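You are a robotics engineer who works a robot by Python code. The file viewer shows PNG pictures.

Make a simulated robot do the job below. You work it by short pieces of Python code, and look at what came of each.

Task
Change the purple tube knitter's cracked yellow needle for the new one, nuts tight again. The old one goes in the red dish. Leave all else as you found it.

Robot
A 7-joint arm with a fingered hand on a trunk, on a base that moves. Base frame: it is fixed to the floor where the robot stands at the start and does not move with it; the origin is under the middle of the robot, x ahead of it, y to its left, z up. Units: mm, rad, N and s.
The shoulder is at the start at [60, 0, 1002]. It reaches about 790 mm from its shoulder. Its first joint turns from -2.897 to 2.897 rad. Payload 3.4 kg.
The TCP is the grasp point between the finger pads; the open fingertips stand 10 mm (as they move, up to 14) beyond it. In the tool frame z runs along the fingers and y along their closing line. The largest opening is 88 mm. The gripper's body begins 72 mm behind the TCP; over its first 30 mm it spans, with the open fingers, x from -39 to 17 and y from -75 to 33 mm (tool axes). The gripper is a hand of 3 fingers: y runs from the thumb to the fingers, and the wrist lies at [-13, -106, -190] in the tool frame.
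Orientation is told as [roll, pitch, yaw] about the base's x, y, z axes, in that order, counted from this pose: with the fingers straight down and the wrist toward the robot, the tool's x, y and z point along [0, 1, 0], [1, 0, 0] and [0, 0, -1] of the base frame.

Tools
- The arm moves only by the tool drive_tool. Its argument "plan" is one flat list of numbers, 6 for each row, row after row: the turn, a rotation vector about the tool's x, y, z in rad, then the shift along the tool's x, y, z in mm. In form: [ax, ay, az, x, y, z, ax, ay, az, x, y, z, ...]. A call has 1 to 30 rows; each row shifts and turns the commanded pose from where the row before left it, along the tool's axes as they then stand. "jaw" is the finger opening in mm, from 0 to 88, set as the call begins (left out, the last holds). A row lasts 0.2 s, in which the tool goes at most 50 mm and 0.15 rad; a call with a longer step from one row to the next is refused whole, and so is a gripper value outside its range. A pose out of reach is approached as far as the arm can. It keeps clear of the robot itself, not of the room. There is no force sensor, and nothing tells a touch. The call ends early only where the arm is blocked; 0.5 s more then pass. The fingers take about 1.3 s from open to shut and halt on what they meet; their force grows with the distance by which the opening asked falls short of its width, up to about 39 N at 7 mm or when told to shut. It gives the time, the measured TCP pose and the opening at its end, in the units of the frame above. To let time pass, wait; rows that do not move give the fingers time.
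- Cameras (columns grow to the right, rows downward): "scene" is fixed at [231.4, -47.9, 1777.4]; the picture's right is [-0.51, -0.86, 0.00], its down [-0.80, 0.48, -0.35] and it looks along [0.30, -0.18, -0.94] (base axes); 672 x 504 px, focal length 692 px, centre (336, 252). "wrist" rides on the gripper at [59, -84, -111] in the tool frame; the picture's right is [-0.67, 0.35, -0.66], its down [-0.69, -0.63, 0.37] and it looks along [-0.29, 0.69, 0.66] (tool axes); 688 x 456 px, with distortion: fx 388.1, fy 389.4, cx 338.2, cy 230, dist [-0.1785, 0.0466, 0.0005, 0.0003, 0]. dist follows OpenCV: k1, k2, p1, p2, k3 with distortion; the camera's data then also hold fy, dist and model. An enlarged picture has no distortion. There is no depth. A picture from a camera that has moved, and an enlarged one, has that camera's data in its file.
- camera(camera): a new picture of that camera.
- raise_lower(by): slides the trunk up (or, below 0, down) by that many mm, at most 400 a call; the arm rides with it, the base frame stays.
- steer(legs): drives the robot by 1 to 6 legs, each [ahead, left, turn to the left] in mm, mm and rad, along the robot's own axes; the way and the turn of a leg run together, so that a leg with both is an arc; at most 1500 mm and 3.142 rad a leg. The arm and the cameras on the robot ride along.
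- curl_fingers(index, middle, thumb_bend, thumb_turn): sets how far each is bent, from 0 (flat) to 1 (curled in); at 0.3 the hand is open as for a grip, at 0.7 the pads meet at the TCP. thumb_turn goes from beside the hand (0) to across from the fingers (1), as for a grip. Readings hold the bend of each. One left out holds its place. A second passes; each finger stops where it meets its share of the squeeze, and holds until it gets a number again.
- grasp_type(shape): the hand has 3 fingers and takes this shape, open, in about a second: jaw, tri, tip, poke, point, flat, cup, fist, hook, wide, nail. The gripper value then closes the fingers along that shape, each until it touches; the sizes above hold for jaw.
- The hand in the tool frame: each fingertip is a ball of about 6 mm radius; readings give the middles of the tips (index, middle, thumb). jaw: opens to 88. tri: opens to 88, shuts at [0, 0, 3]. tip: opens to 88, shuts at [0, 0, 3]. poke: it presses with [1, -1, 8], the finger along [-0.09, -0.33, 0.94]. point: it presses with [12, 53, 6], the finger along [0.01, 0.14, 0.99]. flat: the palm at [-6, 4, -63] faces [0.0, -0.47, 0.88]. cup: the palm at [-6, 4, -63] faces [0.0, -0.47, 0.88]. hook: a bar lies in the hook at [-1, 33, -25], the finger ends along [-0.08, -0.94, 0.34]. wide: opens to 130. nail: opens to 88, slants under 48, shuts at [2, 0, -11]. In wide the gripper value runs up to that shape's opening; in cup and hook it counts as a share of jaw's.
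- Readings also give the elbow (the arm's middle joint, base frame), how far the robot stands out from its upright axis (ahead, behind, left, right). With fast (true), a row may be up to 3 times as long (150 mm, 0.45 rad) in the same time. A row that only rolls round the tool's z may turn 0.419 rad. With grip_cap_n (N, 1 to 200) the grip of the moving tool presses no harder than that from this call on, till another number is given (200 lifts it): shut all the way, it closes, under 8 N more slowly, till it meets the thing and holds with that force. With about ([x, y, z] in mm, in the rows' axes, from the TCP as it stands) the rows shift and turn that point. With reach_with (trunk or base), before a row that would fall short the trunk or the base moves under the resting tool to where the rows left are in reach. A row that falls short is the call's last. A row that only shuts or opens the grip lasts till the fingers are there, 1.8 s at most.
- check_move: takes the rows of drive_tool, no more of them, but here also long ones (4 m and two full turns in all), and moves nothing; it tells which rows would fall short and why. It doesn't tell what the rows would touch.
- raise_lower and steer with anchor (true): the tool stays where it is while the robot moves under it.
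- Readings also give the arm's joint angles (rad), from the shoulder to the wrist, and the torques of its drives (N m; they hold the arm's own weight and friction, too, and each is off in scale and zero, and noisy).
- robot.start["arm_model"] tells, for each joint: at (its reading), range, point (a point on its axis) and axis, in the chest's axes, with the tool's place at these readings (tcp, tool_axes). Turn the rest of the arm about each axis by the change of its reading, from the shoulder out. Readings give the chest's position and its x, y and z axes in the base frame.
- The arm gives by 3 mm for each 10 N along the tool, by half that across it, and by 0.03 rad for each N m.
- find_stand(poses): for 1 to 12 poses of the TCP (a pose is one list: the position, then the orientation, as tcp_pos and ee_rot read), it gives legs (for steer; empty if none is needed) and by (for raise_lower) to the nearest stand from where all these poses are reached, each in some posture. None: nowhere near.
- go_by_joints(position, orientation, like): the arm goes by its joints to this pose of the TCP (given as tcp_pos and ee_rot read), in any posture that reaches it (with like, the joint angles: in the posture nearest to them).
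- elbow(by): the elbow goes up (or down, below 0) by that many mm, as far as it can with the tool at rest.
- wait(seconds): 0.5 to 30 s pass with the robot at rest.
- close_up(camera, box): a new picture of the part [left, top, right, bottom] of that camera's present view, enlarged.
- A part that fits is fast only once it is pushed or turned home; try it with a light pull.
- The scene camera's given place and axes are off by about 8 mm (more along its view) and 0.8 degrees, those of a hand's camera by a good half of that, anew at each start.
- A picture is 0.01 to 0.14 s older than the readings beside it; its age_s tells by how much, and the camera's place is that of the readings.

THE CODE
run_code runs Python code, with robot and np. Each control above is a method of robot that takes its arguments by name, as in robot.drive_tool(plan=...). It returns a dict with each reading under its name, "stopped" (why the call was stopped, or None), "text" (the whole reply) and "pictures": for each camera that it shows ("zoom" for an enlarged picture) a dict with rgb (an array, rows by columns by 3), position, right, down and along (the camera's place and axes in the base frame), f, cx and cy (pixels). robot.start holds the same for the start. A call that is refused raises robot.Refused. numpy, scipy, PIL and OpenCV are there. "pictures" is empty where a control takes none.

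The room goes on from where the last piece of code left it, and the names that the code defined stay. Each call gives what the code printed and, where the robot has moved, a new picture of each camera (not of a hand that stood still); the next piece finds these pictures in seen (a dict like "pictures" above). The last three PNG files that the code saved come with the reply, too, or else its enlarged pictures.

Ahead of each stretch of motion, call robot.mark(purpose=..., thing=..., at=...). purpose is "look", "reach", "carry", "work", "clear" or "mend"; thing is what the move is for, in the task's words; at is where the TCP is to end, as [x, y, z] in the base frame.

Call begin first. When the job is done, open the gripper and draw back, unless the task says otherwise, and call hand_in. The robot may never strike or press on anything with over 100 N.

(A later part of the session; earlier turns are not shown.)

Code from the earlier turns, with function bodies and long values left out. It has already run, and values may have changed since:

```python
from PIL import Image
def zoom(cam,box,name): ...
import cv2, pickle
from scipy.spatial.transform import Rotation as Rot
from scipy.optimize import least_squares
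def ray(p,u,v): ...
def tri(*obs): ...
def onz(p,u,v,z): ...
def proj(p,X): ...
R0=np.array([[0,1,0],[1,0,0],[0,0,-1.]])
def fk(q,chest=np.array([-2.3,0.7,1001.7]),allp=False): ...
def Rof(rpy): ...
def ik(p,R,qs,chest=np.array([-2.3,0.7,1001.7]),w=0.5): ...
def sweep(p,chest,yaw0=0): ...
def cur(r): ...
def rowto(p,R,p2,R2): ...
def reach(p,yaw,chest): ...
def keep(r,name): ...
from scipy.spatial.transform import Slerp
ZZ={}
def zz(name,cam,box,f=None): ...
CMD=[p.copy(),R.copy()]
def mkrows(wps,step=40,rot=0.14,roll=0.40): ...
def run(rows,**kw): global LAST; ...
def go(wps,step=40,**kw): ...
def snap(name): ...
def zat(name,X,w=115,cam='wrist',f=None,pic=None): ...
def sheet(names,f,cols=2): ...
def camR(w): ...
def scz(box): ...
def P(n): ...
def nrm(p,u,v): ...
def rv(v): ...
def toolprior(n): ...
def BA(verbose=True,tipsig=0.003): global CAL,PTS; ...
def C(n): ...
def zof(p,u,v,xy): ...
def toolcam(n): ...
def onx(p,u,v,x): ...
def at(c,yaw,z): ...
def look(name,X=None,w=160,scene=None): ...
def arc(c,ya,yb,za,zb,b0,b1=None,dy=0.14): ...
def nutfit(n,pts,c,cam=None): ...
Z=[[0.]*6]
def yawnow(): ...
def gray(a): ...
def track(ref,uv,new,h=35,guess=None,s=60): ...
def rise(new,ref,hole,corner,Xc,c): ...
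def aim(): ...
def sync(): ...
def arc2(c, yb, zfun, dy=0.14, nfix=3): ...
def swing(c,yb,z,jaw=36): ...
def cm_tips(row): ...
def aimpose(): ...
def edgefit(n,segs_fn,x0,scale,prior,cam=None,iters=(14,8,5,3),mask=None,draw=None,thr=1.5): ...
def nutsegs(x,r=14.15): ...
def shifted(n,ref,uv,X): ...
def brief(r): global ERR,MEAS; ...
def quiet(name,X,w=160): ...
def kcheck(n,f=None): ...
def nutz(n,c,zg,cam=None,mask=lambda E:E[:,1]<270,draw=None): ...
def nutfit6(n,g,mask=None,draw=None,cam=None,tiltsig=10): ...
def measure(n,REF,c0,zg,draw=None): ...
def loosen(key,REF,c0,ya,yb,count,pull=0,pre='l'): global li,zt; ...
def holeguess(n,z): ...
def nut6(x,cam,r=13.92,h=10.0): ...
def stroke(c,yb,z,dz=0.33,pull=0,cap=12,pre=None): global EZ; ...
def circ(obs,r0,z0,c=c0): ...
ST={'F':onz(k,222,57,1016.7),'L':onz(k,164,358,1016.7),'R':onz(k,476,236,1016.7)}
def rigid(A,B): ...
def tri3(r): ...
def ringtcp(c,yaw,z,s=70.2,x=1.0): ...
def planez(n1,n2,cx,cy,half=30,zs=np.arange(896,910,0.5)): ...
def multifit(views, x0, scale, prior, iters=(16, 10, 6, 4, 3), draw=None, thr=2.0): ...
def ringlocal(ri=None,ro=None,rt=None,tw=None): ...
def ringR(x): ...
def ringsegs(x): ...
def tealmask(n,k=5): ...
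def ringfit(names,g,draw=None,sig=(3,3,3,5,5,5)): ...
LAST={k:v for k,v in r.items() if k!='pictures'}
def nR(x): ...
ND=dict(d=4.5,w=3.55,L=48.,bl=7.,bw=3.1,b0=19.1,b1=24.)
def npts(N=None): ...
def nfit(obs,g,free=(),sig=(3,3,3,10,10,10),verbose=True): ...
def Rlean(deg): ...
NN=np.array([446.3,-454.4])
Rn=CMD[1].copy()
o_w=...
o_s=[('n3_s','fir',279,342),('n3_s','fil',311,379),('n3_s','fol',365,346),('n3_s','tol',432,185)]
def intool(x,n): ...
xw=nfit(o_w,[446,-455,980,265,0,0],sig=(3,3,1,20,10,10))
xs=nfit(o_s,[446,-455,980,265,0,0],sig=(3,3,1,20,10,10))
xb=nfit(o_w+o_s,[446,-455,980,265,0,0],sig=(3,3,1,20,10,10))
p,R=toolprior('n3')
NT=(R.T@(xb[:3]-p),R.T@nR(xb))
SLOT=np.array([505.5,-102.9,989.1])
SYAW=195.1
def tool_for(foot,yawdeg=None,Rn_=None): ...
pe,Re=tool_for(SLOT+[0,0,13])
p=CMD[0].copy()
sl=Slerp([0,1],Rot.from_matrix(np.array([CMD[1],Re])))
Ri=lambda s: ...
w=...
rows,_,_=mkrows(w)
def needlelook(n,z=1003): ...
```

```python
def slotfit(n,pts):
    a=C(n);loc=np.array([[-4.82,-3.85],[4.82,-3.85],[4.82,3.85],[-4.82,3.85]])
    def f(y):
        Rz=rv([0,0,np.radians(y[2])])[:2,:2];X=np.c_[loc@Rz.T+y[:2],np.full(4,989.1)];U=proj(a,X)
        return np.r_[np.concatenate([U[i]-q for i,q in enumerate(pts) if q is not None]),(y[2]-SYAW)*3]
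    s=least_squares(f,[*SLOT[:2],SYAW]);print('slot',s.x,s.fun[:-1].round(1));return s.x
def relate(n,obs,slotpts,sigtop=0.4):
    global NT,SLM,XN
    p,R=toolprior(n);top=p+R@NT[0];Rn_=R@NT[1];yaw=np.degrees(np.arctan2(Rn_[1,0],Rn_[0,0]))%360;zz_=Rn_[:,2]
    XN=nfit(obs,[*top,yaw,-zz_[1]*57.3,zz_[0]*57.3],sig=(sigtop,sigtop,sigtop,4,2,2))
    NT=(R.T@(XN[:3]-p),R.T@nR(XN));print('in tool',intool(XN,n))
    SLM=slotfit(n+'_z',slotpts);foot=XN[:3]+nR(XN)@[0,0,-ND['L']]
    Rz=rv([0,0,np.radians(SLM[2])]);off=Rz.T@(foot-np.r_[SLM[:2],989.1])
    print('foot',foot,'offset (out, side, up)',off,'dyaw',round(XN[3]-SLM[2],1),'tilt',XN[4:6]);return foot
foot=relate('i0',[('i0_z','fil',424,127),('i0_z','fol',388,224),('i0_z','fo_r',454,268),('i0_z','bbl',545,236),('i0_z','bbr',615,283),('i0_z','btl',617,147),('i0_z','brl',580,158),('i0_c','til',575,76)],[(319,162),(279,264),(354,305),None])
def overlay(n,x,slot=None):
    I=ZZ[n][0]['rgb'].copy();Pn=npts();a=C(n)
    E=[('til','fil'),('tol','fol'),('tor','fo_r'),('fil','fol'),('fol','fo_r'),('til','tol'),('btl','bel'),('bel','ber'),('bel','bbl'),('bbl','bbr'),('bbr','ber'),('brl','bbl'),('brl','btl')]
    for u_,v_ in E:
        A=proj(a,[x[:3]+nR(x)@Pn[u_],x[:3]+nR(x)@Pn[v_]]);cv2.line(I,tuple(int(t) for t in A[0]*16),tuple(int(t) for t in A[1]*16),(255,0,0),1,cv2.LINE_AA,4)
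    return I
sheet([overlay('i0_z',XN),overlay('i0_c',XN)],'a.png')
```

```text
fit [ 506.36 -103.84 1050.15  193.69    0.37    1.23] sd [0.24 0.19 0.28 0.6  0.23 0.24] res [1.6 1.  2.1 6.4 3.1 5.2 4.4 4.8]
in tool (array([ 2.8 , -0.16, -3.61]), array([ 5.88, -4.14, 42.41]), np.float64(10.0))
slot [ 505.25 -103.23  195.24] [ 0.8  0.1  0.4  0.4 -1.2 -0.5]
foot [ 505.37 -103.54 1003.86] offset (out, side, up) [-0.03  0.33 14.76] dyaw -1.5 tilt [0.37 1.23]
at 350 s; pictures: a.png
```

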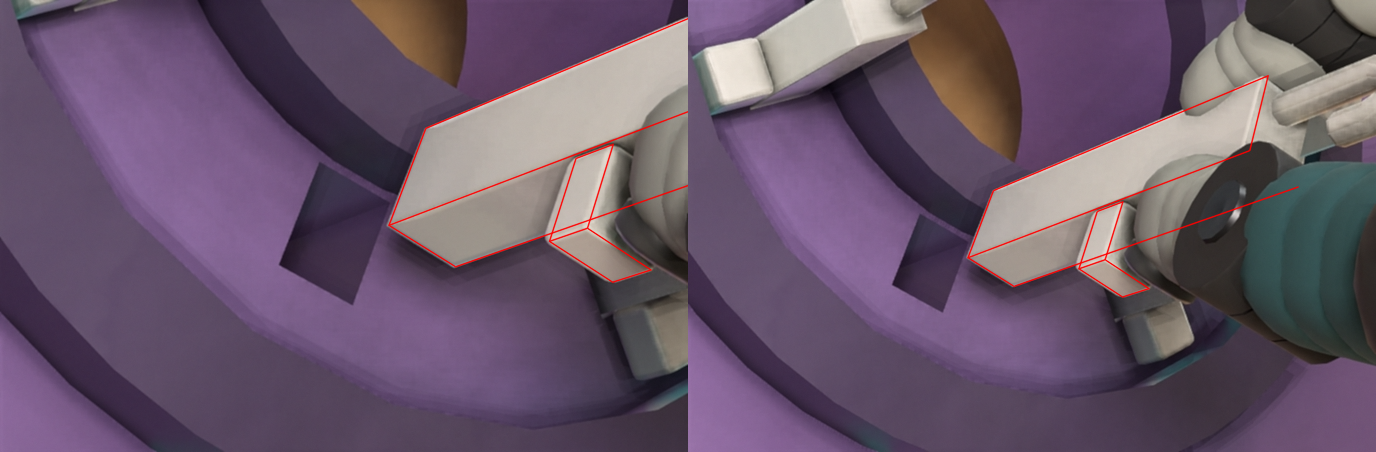

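```python
def delta_to(n,footgoal,yawdeg,Rn_=None):
    p,R=toolprior(n);pg,Rg=tool_for(footgoal,yawdeg,Rn_);dR=Rg@R.T
    return CMD[0]+(pg-p),dR@CMD[1]
robot.mark(purpose='work',thing='new needle into its slot',at=[506,-106,1010])
pg,Rg=delta_to('i0',np.r_[SLM[:2],989.1+2.0],SLM[2]);print(pg-CMD[0])
go([(pg+[0,0,7],Rg,3),(pg,Rg,2.4)]);print(LAST['fingertips'])
needlelook('i1',z=999)
p,R=toolprior('i1');xp=np.r_[p+R@NT[0],0,0,0];Rn_=R@NT[1];Pn=npts()
print({k:proj(C('i1_z'),xp[:3]+Rn_@Pn[k])[0].round() for k in ('fil','fol','fo_r','bbl','bbr','btl','brl')},proj(C('i1_c'),xp[:3]+Rn_@Pn['til']))
sheet(['i1_z','i1_c'],'a.png')
```

```text
[ -0.95   0.61 -12.72]
t 351.1 tcp [ 505.3 -107.2 1032.7] rpy [-3.6 -5.   5.4] meas-aim [-0.6 -1.1 -0. ] aim-want [-0.   0.1 -0. ] gap 3.2 
[[6.6, 5.7, 4.1], [-6.8, -2.4, -48.8], [3.6, -9.9, 3.6]]
{'fil': array([362., 177.]), 'fol': array([324., 276.]), 'fo_r': array([392., 319.]), 'bbl': array([489., 293.]), 'bbr': array([554., 335.]), 'btl': array([554., 193.]), 'brl': array([516., 208.])} [[529.8  114.19]]
at 351 s; pictures: scene, wrist, a.png
```

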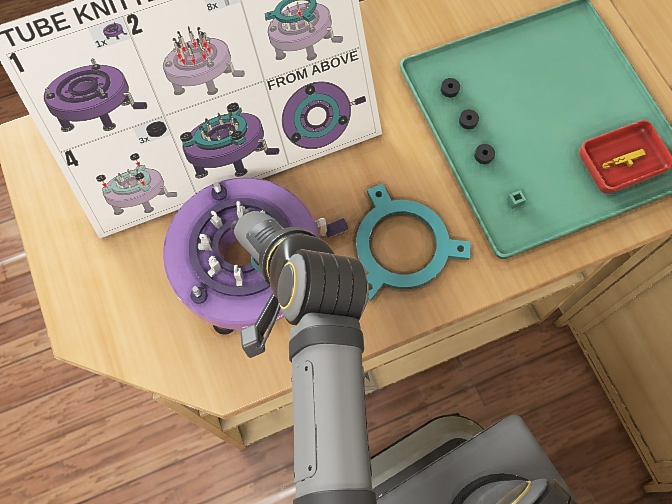

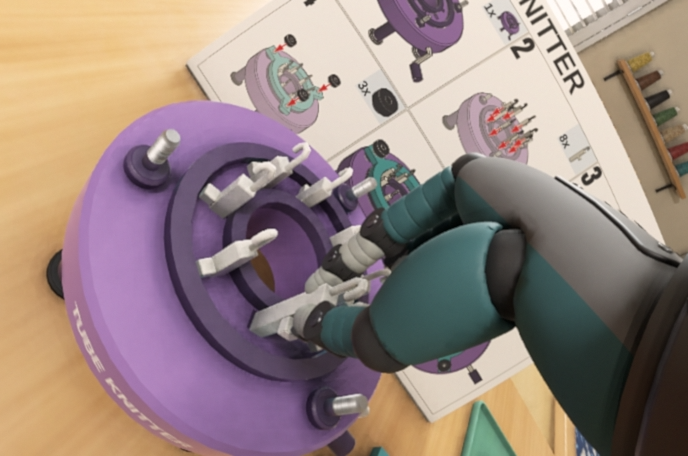

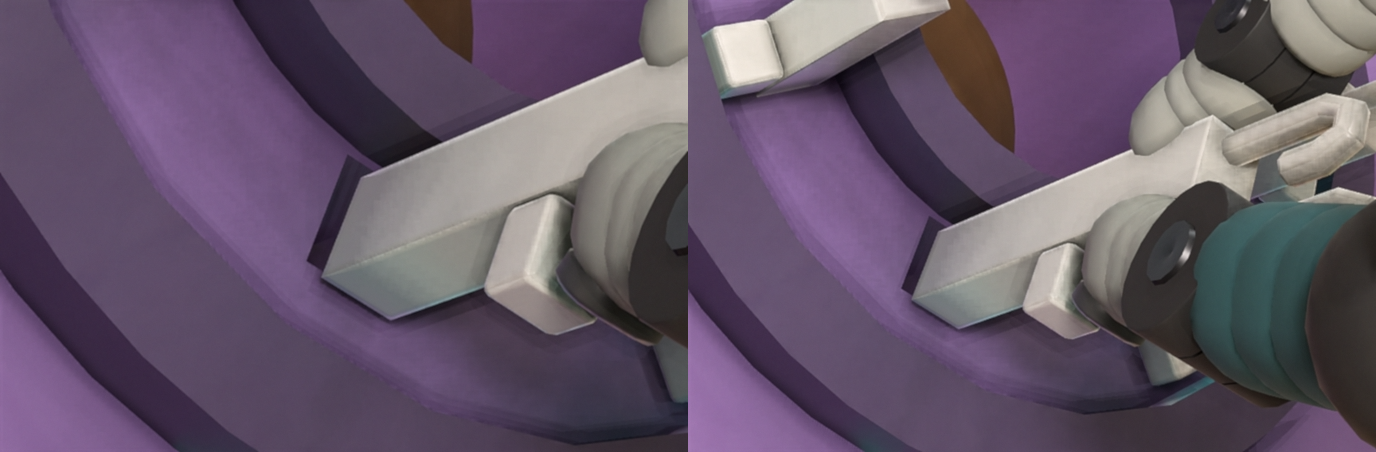

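```python
foot=relate('i1',[('i1_z','fil',360,177),('i1_z','fol',322,277),('i1_z','fo_r',390,321),('i1_z','bbl',485,289),('i1_z','bbr',554,337),('i1_z','btl',558,194),('i1_z','brl',519,206),('i1_c','til',526,115)],[(348,155),(307,262),None,None])
```

```text
fit [ 504.62 -104.28 1036.14  194.55    0.32    0.32] sd [0.25 0.18 0.28 0.59 0.22 0.24] res [1.3 0.5 1.  4.3 2.7 4.1 3.6 4.8]
in tool (array([ 2.75, -0.07, -3.6 ]), array([ 5.91, -4.31, 42.4 ]), np.float64(9.5))
slot [ 505.26 -102.72  195.16] [-0.1  0.7  0.1 -0.6]
foot [ 504.36 -104.02  989.84] offset (out, side, up) [1.2  1.02 0.74] dyaw -0.6 tilt [0.32 0.32]
at 351 s; pictures: none, as the robot has not moved
```

```python
go([(CMD[0]+[1.1,1.3,0],CMD[1],0.9)])
needlelook('i2',z=999)
def trackneedle(n,ref,obs):
    out=[]
    for im,k,u,v in obs:
        new=im.replace(ref,n);q,sc=track(im,(u,v),new,14,s=40);out.append((new,k,*q))
    return out
OB1=[('i1_z','fil',360,177),('i1_z','fol',322,277),('i1_z','fo_r',390,321),('i1_z','bbl',485,289),('i1_z','bbr',554,337),('i1_z','btl',558,194),('i1_z','brl',519,206),('i1_c','til',526,115)]
print([(o[1],o[2],o[3]) for o in trackneedle('i2','i1',OB1)])
def big(n,box,k=3,f='a.png'):
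    a=ZZ[n][0]['rgb'][box[1]:box[3],box[0]:box[2]];a=np.clip((a/255.)**0.7*255,0,255).astype(np.uint8);Image.fromarray(cv2.resize(a,None,fx=k,fy=k,interpolation=cv2.INTER_CUBIC)).save(f)
big('i2_z',(260,120,480,350),4)
```

```text
t 351.9 tcp [ 506.4 -104.2 1033.1] rpy [-3.6 -5.   5.4] meas-aim [-0.5  0.6  0.3] aim-want [-0.1  0.   0.1] gap 3.2 
[('fil', np.float64(360.0), np.float64(164.0)), ('fol', np.float64(305.0), np.float64(242.0)), ('fo_r', np.float64(372.0), np.float64(286.0)), ('bbl', np.float64(468.0), np.float64(254.0)), ('bbr', np.float64(537.0), np.float64(302.0)), ('btl', np.float64(541.0), np.float64(159.0)), ('brl', np.float64(503.0), np.float64(171.0)), ('til', np.float64(514.0), np.float64(92.0))]
at 352 s; pictures: scene, wrist, a.png
```

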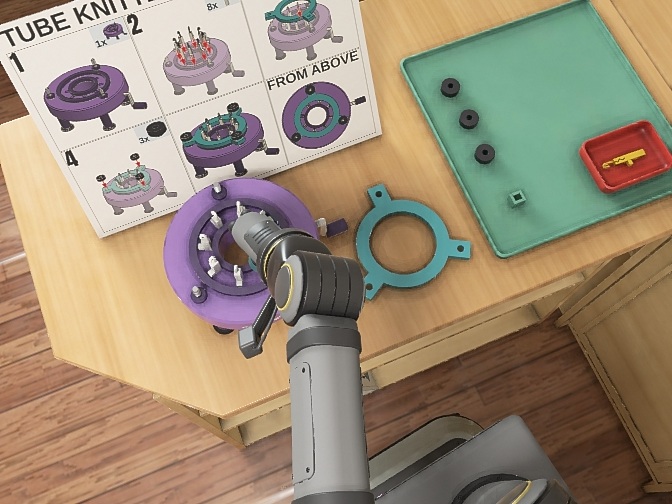

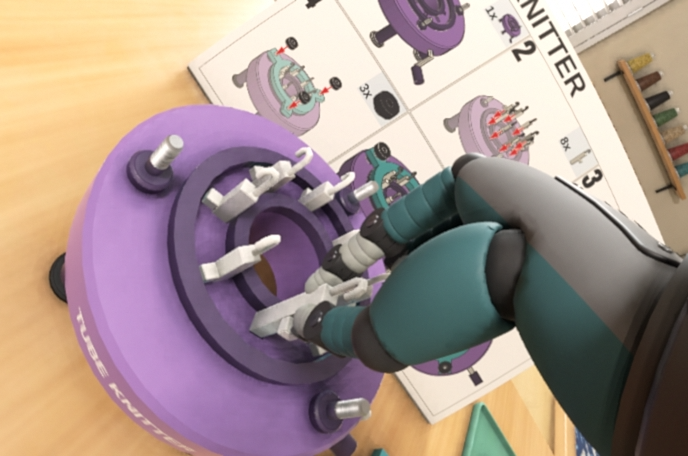

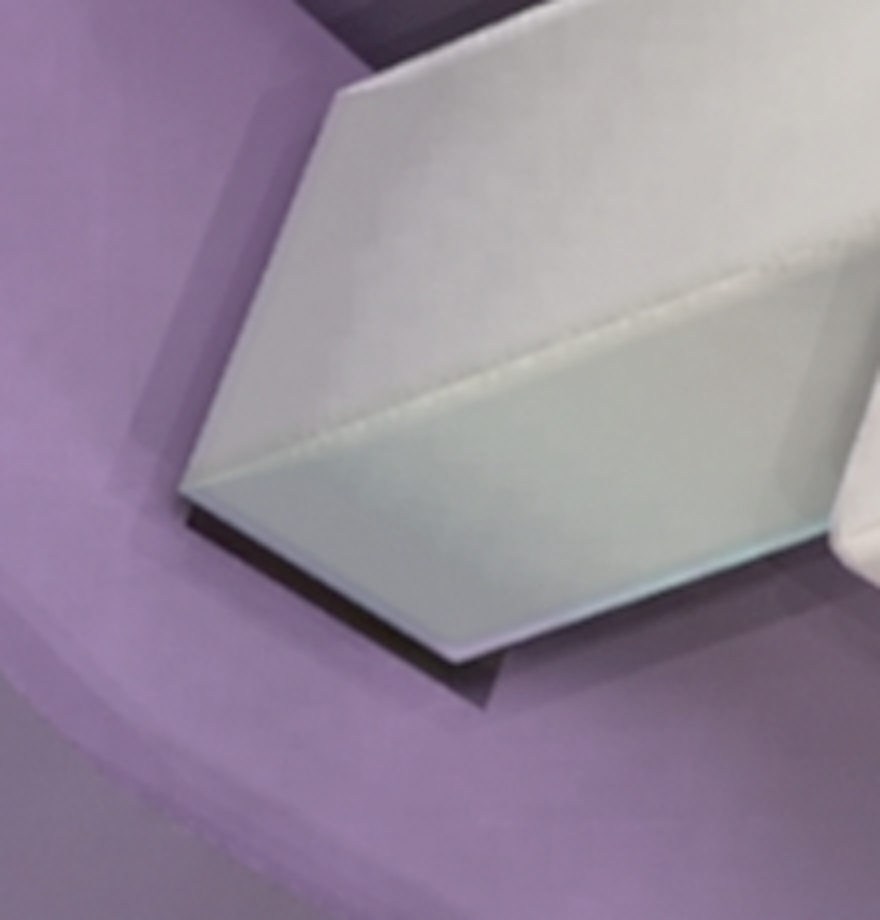

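```python
OB2=[('i2_z','fil',344,142.5),('i2_z','fol',304.5,242.5),('i2_z','fo_r',373.5,286)]+[o for o in trackneedle('i2','i1',OB1[3:])]
foot=relate('i2',OB2,[None,(306.3,250.5),(381.2,297.3),None])
print(toolprior('i0')[0],toolprior('i1')[0],toolprior('i2')[0])
```

```text
fit [ 505.83 -101.32 1036.52  194.44    0.34    0.38] sd [0.25 0.18 0.28 0.59 0.22 0.24] res [1.1 1.6 0.6 4.3 2.9 3.8 4.4 5.2]
in tool (array([ 2.68, -0.  , -3.59]), array([ 5.89, -4.3 , 42.4 ]), np.float64(9.4))
slot [ 506.2  -102.12  195.05] [ 0.1  0.3 -0.1 -0.3]
foot [ 505.52 -101.05  990.23] offset (out, side, up) [ 0.38 -1.22  1.13] dyaw -0.6 tilt [0.34 0.38]
[ 506.95 -106.82 1046.72] [ 505.27 -107.19 1032.74] [ 506.4  -104.18 1033.12]
at 352 s; pictures: none, as the robot has not moved
```

```python
go([(CMD[0]+[0.45,-0.7,-0.5],CMD[1],0.5)]);print(LAST['joint torques'])
needlelook('i3',z=999)
print([(o[1],o[2],o[3]) for o in trackneedle('i3','i1',OB1)])
big('i3_z',(260,120,480,350),4)
```

```text
t 352.6 tcp [ 506.9 -104.5 1032.5] rpy [-3.6 -4.9  5.4] meas-aim [-0.6  1.   0.1] aim-want [ 0.1 -0.   0. ] gap 3.2 
[0.52, 6.88, -3.95, -4.69, 0.23, -0.33, -0.03]
[('fil', np.float64(361.0), np.float64(177.0)), ('fol', np.float64(305.0), np.float64(249.0)), ('fo_r', np.float64(372.0), np.float64(293.0)), ('bbl', np.float64(468.0), np.float64(261.0)), ('bbr', np.float64(537.0), np.float64(309.0)), ('btl', np.float64(540.0), np.float64(166.0)), ('brl', np.float64(501.0), np.float64(178.0)), ('til', np.float64(510.0), np.float64(96.0))]
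at 353 s; pictures: scene, wrist, a.png
```

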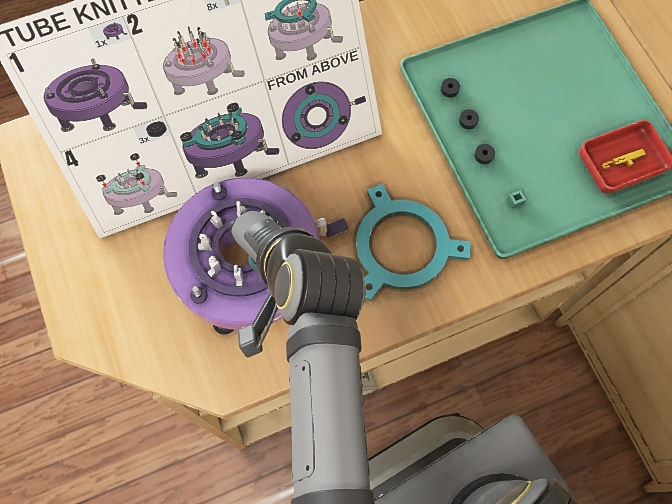

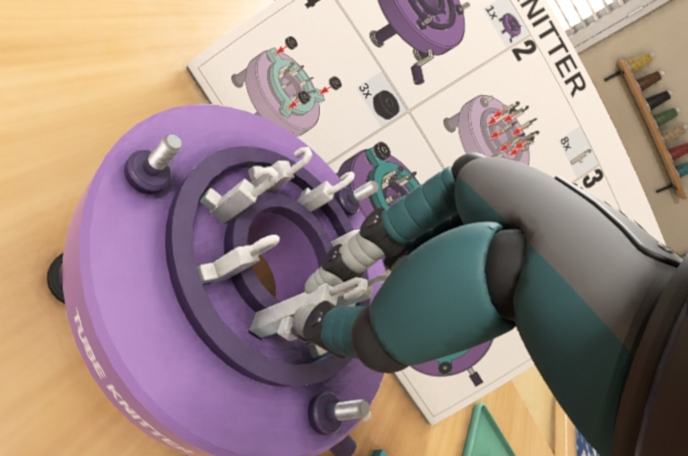

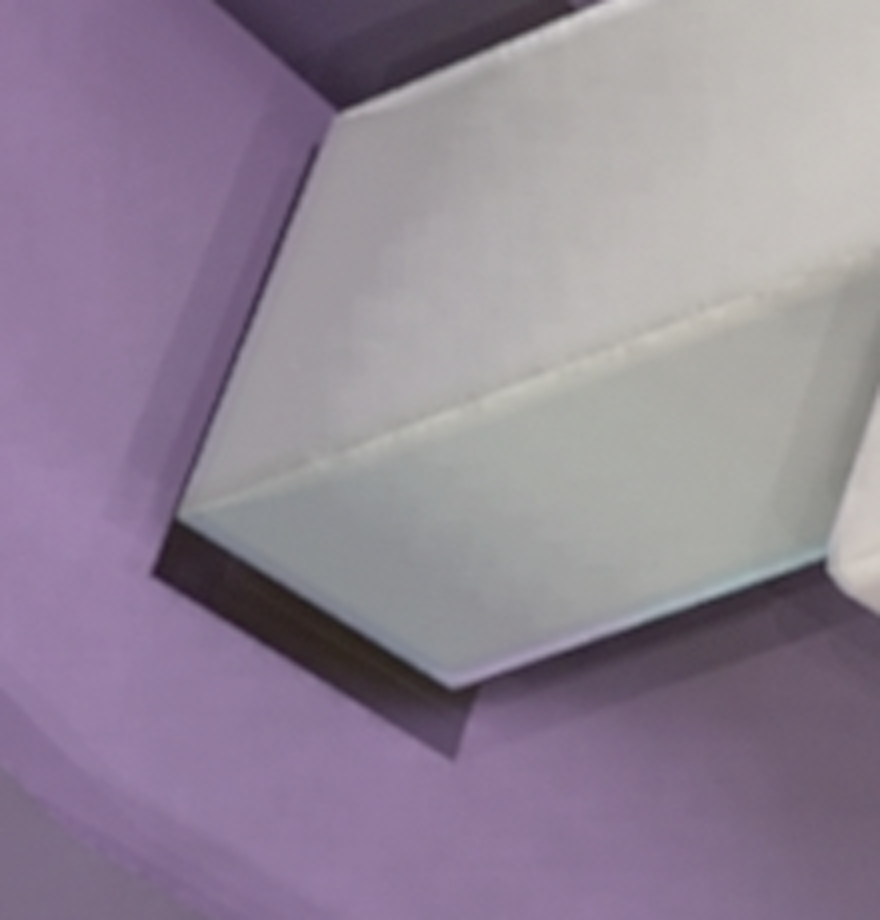

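```python
def byheight(n,corners,slotpts):
    s=slotfit(n+'_z',slotpts);a=C(n+'_z');Rz=rv([0,0,np.radians(s[2])])
    for h in (0,0.5,1.0,1.5):
        X=[onz(a,*q,989.1+h) for q in corners];cen=(X[0]+X[2])/2
        print(h,'offset out,side',(Rz.T@(cen-np.r_[s[:2],989.1]))[:2],'size',np.linalg.norm(X[0]-X[1]).round(2),np.linalg.norm(X[1]-X[2]).round(2))
byheight('i3',[(343.5,148),(304,249.5),(373,292.5)],[(338.5,156),(298,263.5),(373.7,310),None])
OB3=[('i3_z','fil',343.5,148),('i3_z','fol',304,249.5),('i3_z','fo_r',373,292.5)]+trackneedle('i3','i1',OB1[3:])
foot=relate('i3',OB3,[(338.5,156),(298,263.5),(373.7,310),None])
```

```text
slot [ 505.35 -102.03  195.14] [ 0.2  0.2 -0.1 -0.  -0.1 -0.2]
0 offset out,side [-1.03 -0.22] size 9.24 7.06
0.5 offset out,side [-0.75 -0.49] size 9.21 7.04
1.0 offset out,side [-0.47 -0.76] size 9.18 7.01
1.5 offset out,side [-0.19 -1.04] size 9.15 6.99
fit [ 506.31 -101.68 1035.83  194.68    0.31    0.4 ] sd [0.25 0.18 0.28 0.59 0.22 0.24] res [1.7 1.6 0.7 4.1 3.1 3.5 3.  4.4]
in tool (array([ 2.69, -0.06, -3.53]), array([ 5.88, -4.3 , 42.47]), np.float64(9.6))
slot [ 505.35 -102.03  195.14] [ 0.2  0.2 -0.1 -0.  -0.1 -0.2]
foot [ 505.98 -101.43  989.53] offset (out, side, up) [-0.76 -0.41  0.43] dyaw -0.5 tilt [0.31 0.4 ]
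at 353 s; pictures: none, as the robot has not moved
```

```python
p=CMD[0].copy();Rn=CMD[1].copy()
go([(p+[-0.5,-0.6,0],Rn,0.45),(p+[-0.5,-0.6,-1.5],Rn,0.5)]);print(LAST['joint torques'])
needlelook('i4',z=999)
print([(o[1],o[2],o[3]) for o in trackneedle('i4','i1',OB1)])
big('i4_z',(260,120,480,350),4)
```

```text
t 353.6 tcp [ 506.2 -106.7 1030.8] rpy [-3.6 -4.9  5.4] meas-aim [-0.9 -0.4  0. ] aim-want [ 0.1 -0.2 -0. ] gap 3.2 
[0.15, 6.69, -4.13, -4.19, 0.24, -0.35, -0.02]
[('fil', np.float64(371.0), np.float64(193.0)), ('fol', np.float64(308.0), np.float64(270.0)), ('fo_r', np.float64(375.0), np.float64(314.0)), ('bbl', np.float64(468.0), np.float64(284.0)), ('bbr', np.float64(537.0), np.float64(332.0)), ('btl', np.float64(541.0), np.float64(189.0)), ('brl', np.float64(501.0), np.float64(201.0)), ('til', np.float64(510.0), np.float64(111.0))]
at 354 s; pictures: scene, wrist, a.png
```

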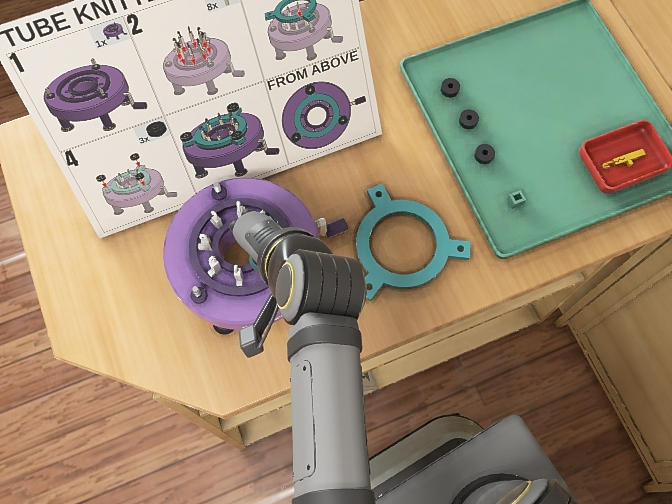

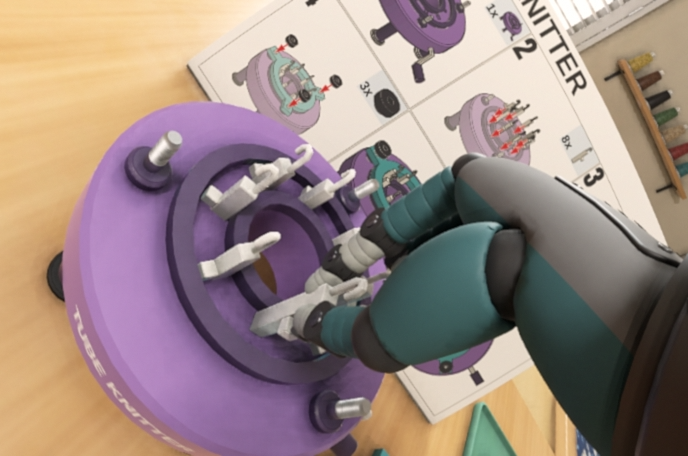

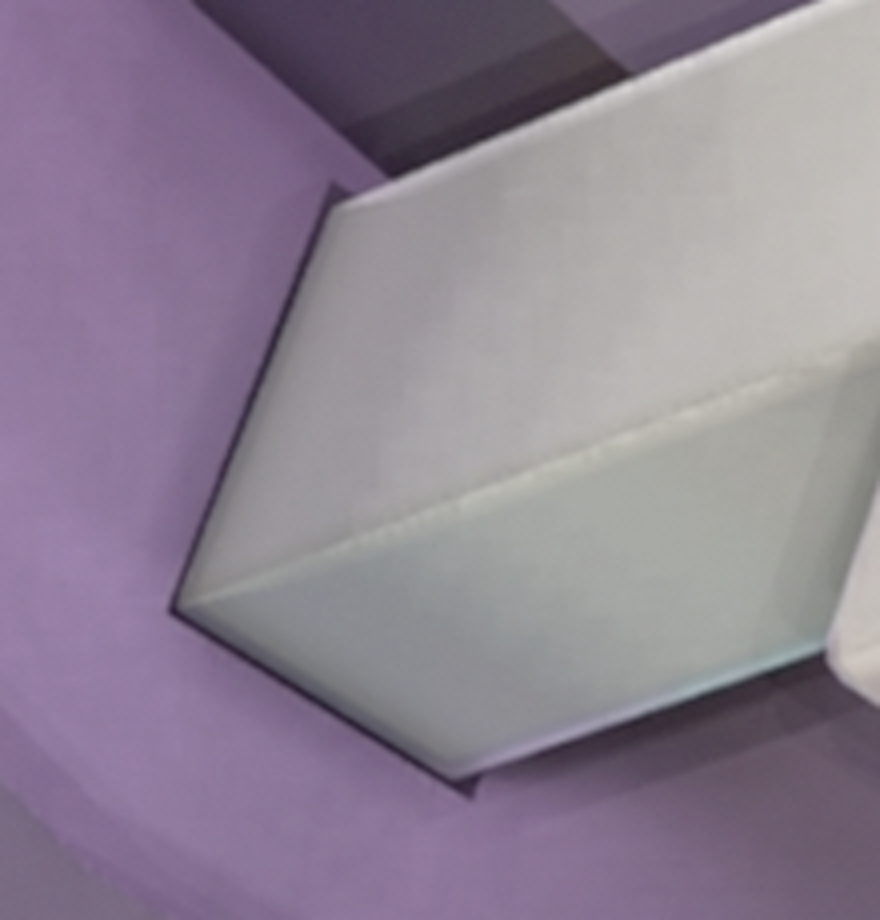

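```python
p=CMD[0].copy()
go([(p+[0,0,-2],Rn,1),(p+[0,0,-6],Rn,2)]);print(LAST['joint torques'],LAST['fingertips'])
needlelook('i5',z=997);sheet(['i5_z','i5_c'],'a.png')
```

```text
t 354.9 tcp [ 507.2 -106.  1025.2] rpy [-3.6 -4.9  5.4] meas-aim [0.3 0.3 0.5] aim-want [-0.1  0.  -0.1] gap 3.2 
[0.52, 5.99, -4.0, -4.19, 0.24, -0.23, -0.04] [[6.6, 5.7, 4.1], [-6.8, -2.4, -48.8], [3.6, -9.9, 3.6]]
at 355 s; pictures: scene, wrist, a.png
```

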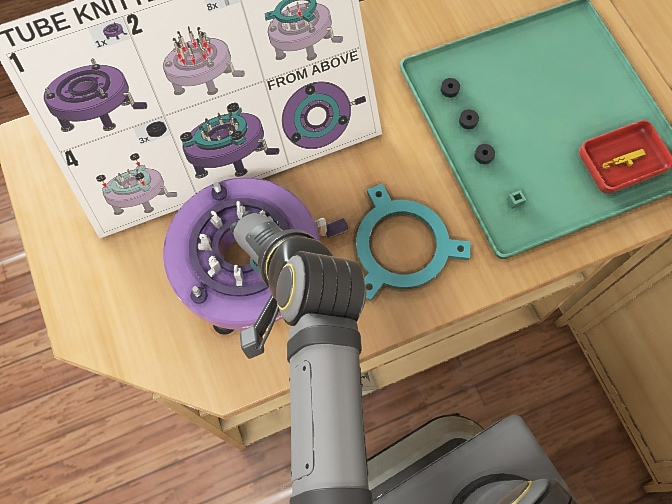

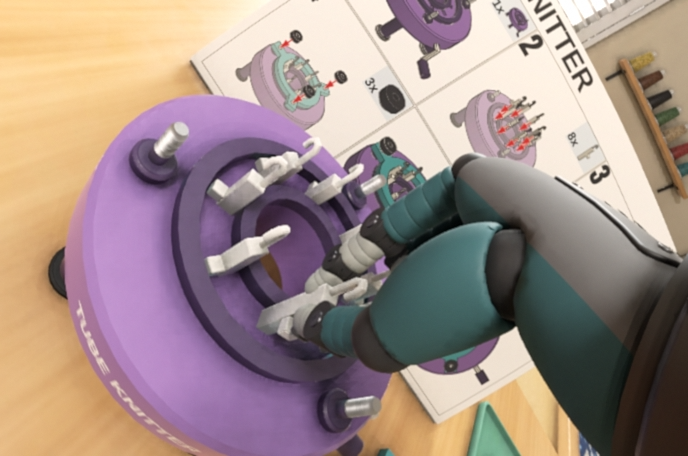

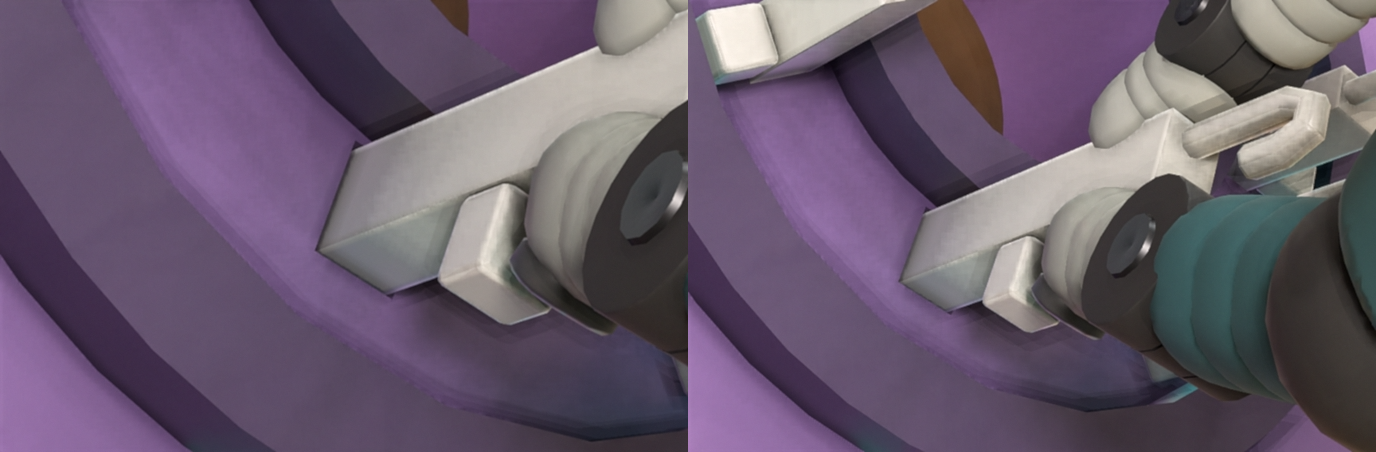

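```python
p=CMD[0].copy()
go([(p+[0,0,-13],Rn,2.6),(p+[0,0,-16.5],Rn,1.2)]);print(LAST['joint torques'],LAST['fingertips'])
needlelook('i6',z=999);sheet(['i6_z','i6_c'],'a.png')
```

```text
t 356.8 tcp [ 507.7 -106.9 1008.8] rpy [-3.6 -5.   5.5] meas-aim [ 0.8 -1.   0.8] aim-want [-0.   0.3 -0.4] gap 3.2 
[0.49, 6.55, -3.42, -4.09, 0.12, -0.18, 0.04] [[6.2, 5.0, 3.7], [-6.8, -2.4, -48.8], [3.6, -9.9, 3.6]]
at 357 s; pictures: scene, wrist, a.png
```

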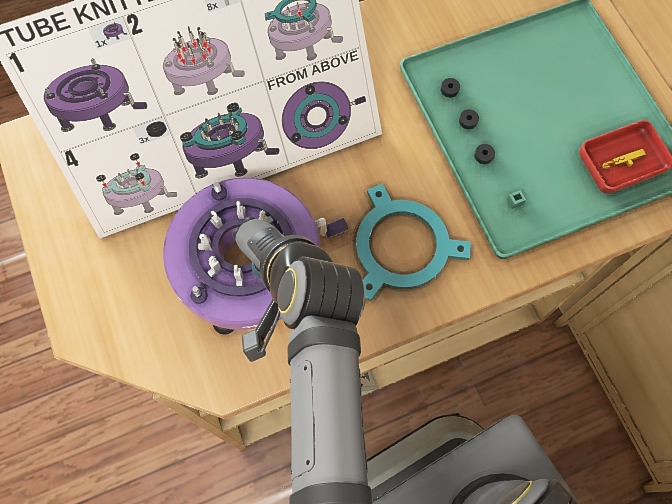

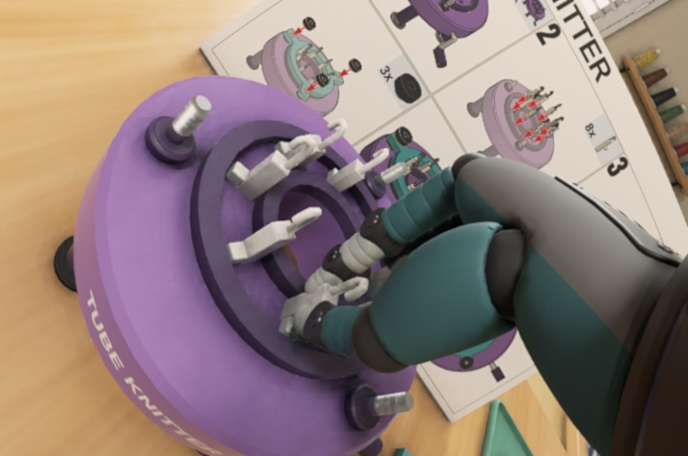

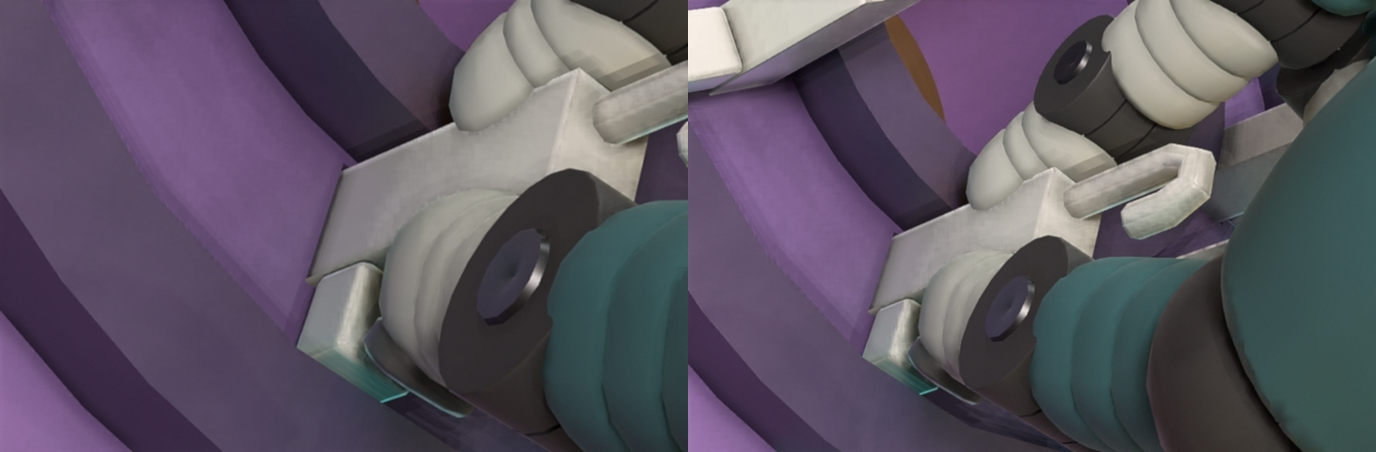

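```python
a=C('i6_z');b0=onz(a,344,170,989.1);print('top',zof(a,579,68,b0))
a=C('y1_c');b0=onz(a,238,209,989.1);print('old top',zof(a,399,145,b0))
robot.mark(purpose='clear',thing='new needle in its slot',at=[505,-108,1055])
p=CMD[0].copy()
rows,_,_=mkrows([(p+[0,0,8],Rn,4),(p+[0,0,26],Rn,9),(p+[0,-4,50],rv([0.03,0.04,-0.03])@Rn,24)]);run(Z+rows,jaw=20)
d=snap('i7');zat('i7_z',np.r_[SLOT[:2],1005],w=170,pic=d['w']);sheet(['i7_z','y0_c'],'a.png')
```

```text
top [ 509.16  -98.61 1013.06]
old top [ 507.9   -98.6  1013.32]
t 359.8 tcp [ 507.  -109.1 1059.7] rpy [-2.  -2.5  3.8] meas-aim [0.6 0.8 2.2] aim-want [-0.6  0.  -0.4] gap 20.4
at 360 s; pictures: scene, wrist, a.png
```

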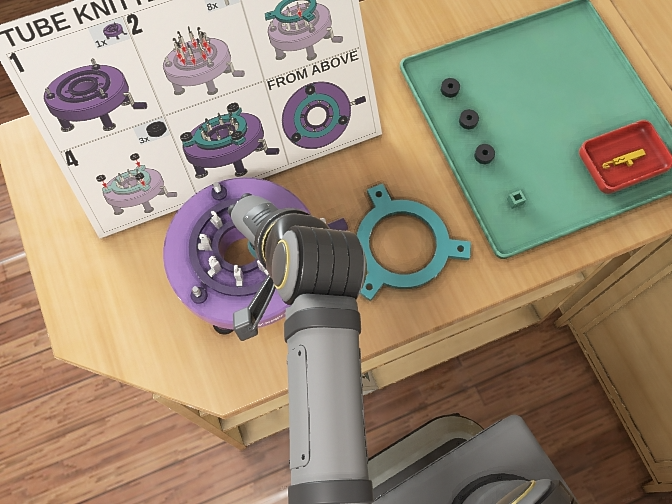

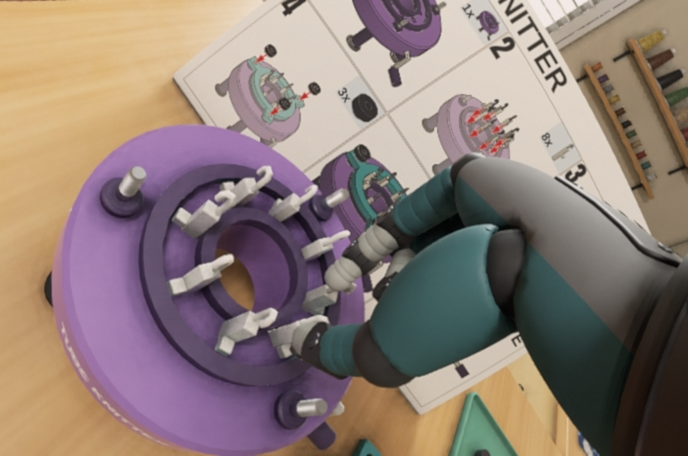

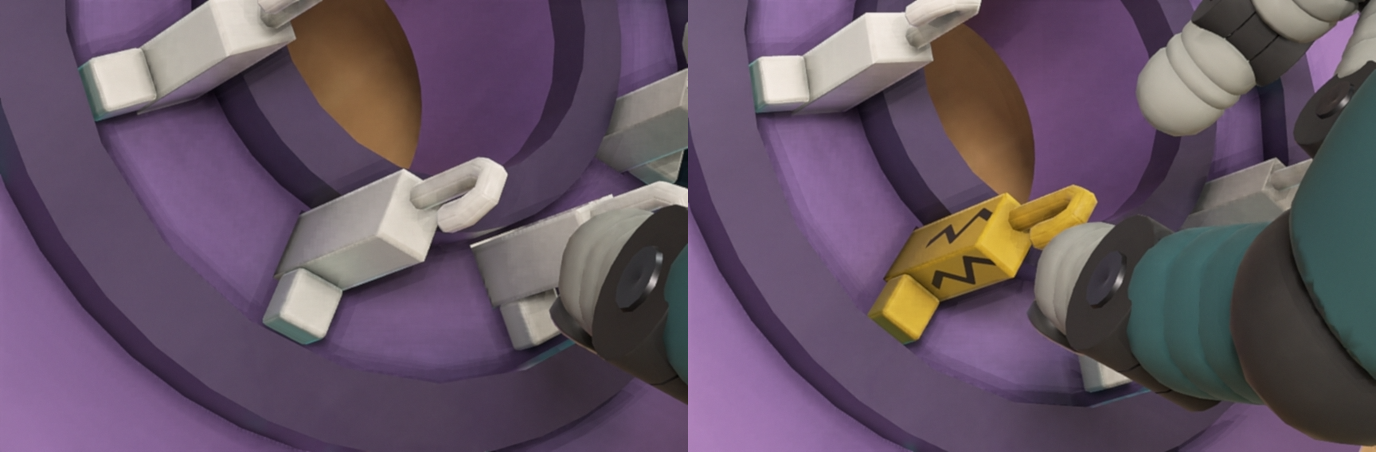

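```python
zz('s9_ring','scene',[330,170,490,310]);ZZ['s9_ring']=(ZZ['s9_ring'][0],'scene',{})
g=np.array([470,-288,909.3,-7.4,0,0]);xr,e=ringfit(['s9_ring'],g,sig=(5,5,0.01,5,0.01,0.01));print(xr,e)
robot.mark(purpose='reach',thing='teal ring on the table',at=[539,-296,909])
r=robot.grasp_type(shape='jaw');LAST={k:v for k,v in r.items() if k!='pictures'};brief(r)
yr2=np.radians(xr[3]);pk=ringtcp(xr[:2],yr2,0,s=69.6,x=1.2)
go([([515,-190,1062],np.radians(-2),40),(pk+[-5,20,1030],yr2,45),(pk+[0,0,985],yr2,45),(pk+[0,0,945],yr2,25),(pk+[0,0,926],yr2,10)],jaw=54);print(LAST['fingertips'])
quiet('q0',pk+[0,0,908],w=230);zz('q0_all','wrist',[0,200,400,456]);zz('q0_sk','scene',[150,165,360,340])
D=[];xq,e=ringfit(['q0_all','q0_c'],xr,D,sig=(3,3,0.3,3,0.1,0.1));print(xq,e);p,R=toolprior('q0');print('ring centre in tool',R.T@(xq[:3]-p));sheet(D+['q0_sk'],'a.png')
```

```text
[ 471.34 -288.1   909.3    -7.31    0.      0.  ] 0.01
t 360.7 tcp [ 506.8 -109.4 1059.9] rpy [-2.1 -2.5  3.7] meas-aim [0.2 0.5 1.5] aim-want [0.1 0.  0.9] gap 82.2 
t 363.6 tcp [ 541.1 -297.8  925.8] rpy [ 0.   0.1 -7.3] meas-aim [-0.  -2.4  0.8] aim-want [ 0.6  0.4 -1. ] gap 54.6 
[[4.7, 33.1, 2.4], [-9.5, 33.1, 3.5], [-0.3, -35.1, 2.5]]
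[ 471.3  -288.5   909.27   -7.27   -0.01    0.08] 0.03
ring centre in tool [  0.36 -70.41  16.67]
at 364 s; pictures: scene, wrist, a.png
```

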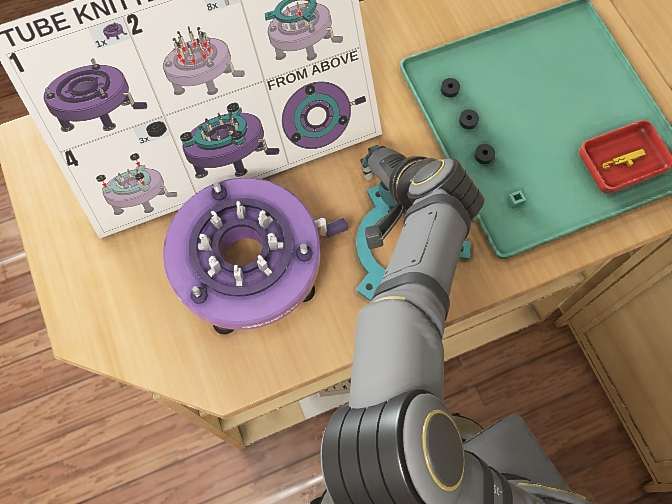

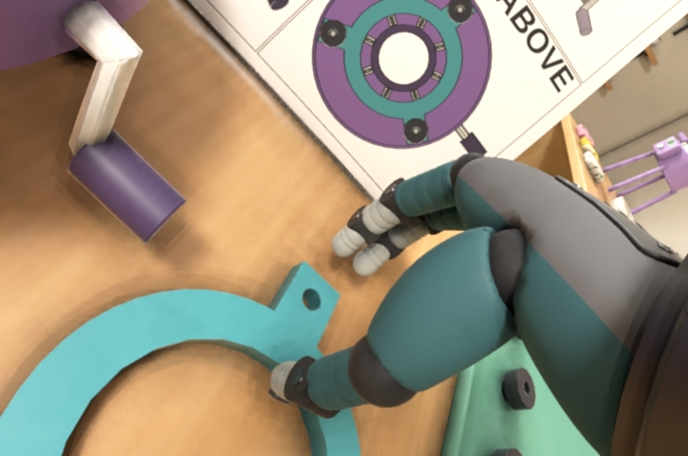

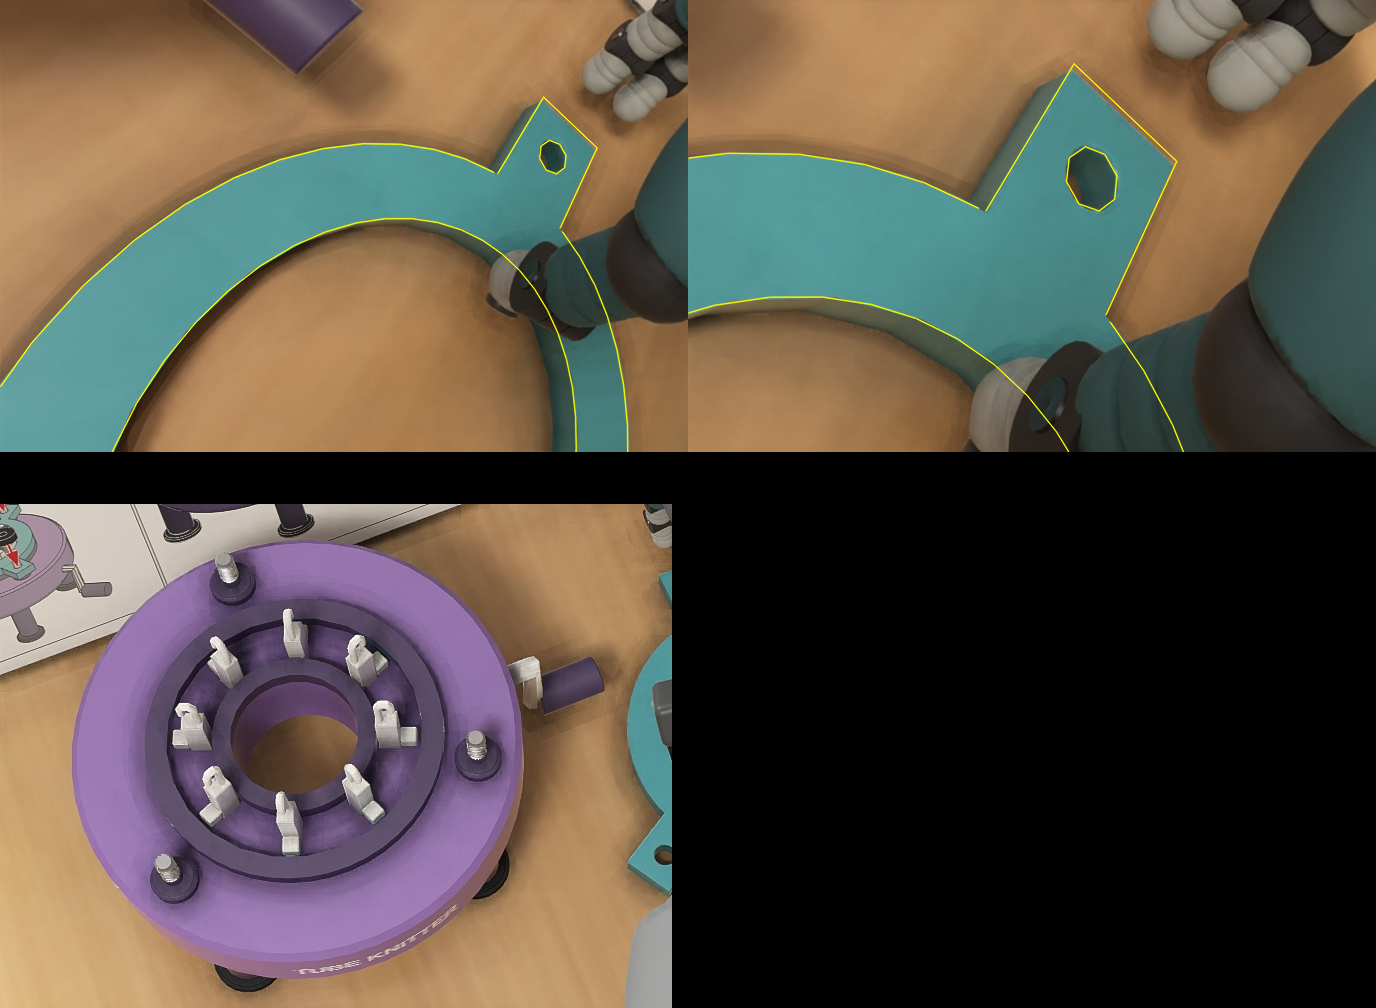

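```python
for k in 'FLR': zat('q0_st'+k,ST[k]-[0,0,5],w=56,cam='scene')
dl=CMD[1]@np.array([1.5,-0.8,0]);p=CMD[0]+dl;p[2]=0
go([(p+[0,0,914],yr2,6),(p+[0,0,909.0],yr2,2.5)]);print(LAST['joint torques'])
r=run(Z+Z,jaw=0,grip_cap_n=20);print(LAST['fingertips'],LAST['joint torques'])
robot.mark(purpose='carry',thing='teal ring back onto the knitter',at=[613,-101,1005])
p=CMD[0].copy()
go([(p+[0,0,8],yr2,4),(p+[0,0,30],yr2,11)]);print(LAST['fingertips'])
quiet('q1',CMD[0]+[0,0,-2],w=230);zz('q1_all','wrist',[0,200,400,456]);zz('q1_sk','scene',[300,160,520,325])
D=[];xq,e=ringfit(['q1_all','q1_c','q1_sk'],[471,-288,939,-7.3,0,0],D);print(xq,e)
def ring_in_tool(n,x):
    p,R=toolprior(n);RT_=(R.T@(x[:3]-p),R.T@ringR(x));print('ring in tool',RT_[0],np.degrees(Rot.from_matrix(R0@RT_[1]).as_euler('xyz')));return RT_
RTOOL=ring_in_tool('q1',xq)
xw,e=ringfit(['q1_all','q1_c'],xq);print(xw,e);ring_in_tool('q1',xw)
sheet(D,'a.png');sheet(['q0_stF','q0_stL','q0_stR'],'b.png')
```

```text
t 364.9 tcp [ 540.9 -296.5  910.4] rpy [-0.  -0.1 -7.1] meas-aim [ 0.5 -2.5  1.3] aim-want [-0.1 -0.2  0.1] gap 54.8 
[0.6, 8.46, -2.71, -2.41, -0.03, -0.15, -0.05]
t 366.0 tcp [ 541.  -297.   910.8] rpy [ 0.  -0.2 -7.2] meas-aim [ 1.  -2.8  1.5] aim-want [-0.4 -0.2  0.2] gap 42.5 
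[[4.7, 25.8, 4.3], [-8.7, 25.9, 2.6], [0.0, -29.5, 3.3]] [0.26, 8.18, -2.36, -2.39, -0.11, 0.01, -0.1]
t 367.3 tcp [ 539.8 -293.4  938.8] rpy [ 0.1 -0.  -7.3] meas-aim [-0.5  0.8 -0.4] aim-want [ 0.2 -0.1 -0.1] gap 35.1 
[[4.9, 24.0, 3.0], [-9.3, 24.0, 3.5], [0.4, -27.2, 2.3]]
[ 470.16 -284.57  938.04   -7.74    2.05    0.12] 0.06
ring in tool [ -0.01 -70.17   0.7 ] [ 1.92  0.4  -0.47]
[ 470.02 -284.41  938.4    -7.77    2.17    0.24] 0.04
ring in tool [  0.13 -70.34   0.34] [ 2.02  0.54 -0.5 ]
at 367 s; pictures: scene, wrist, a.png, b.png
```

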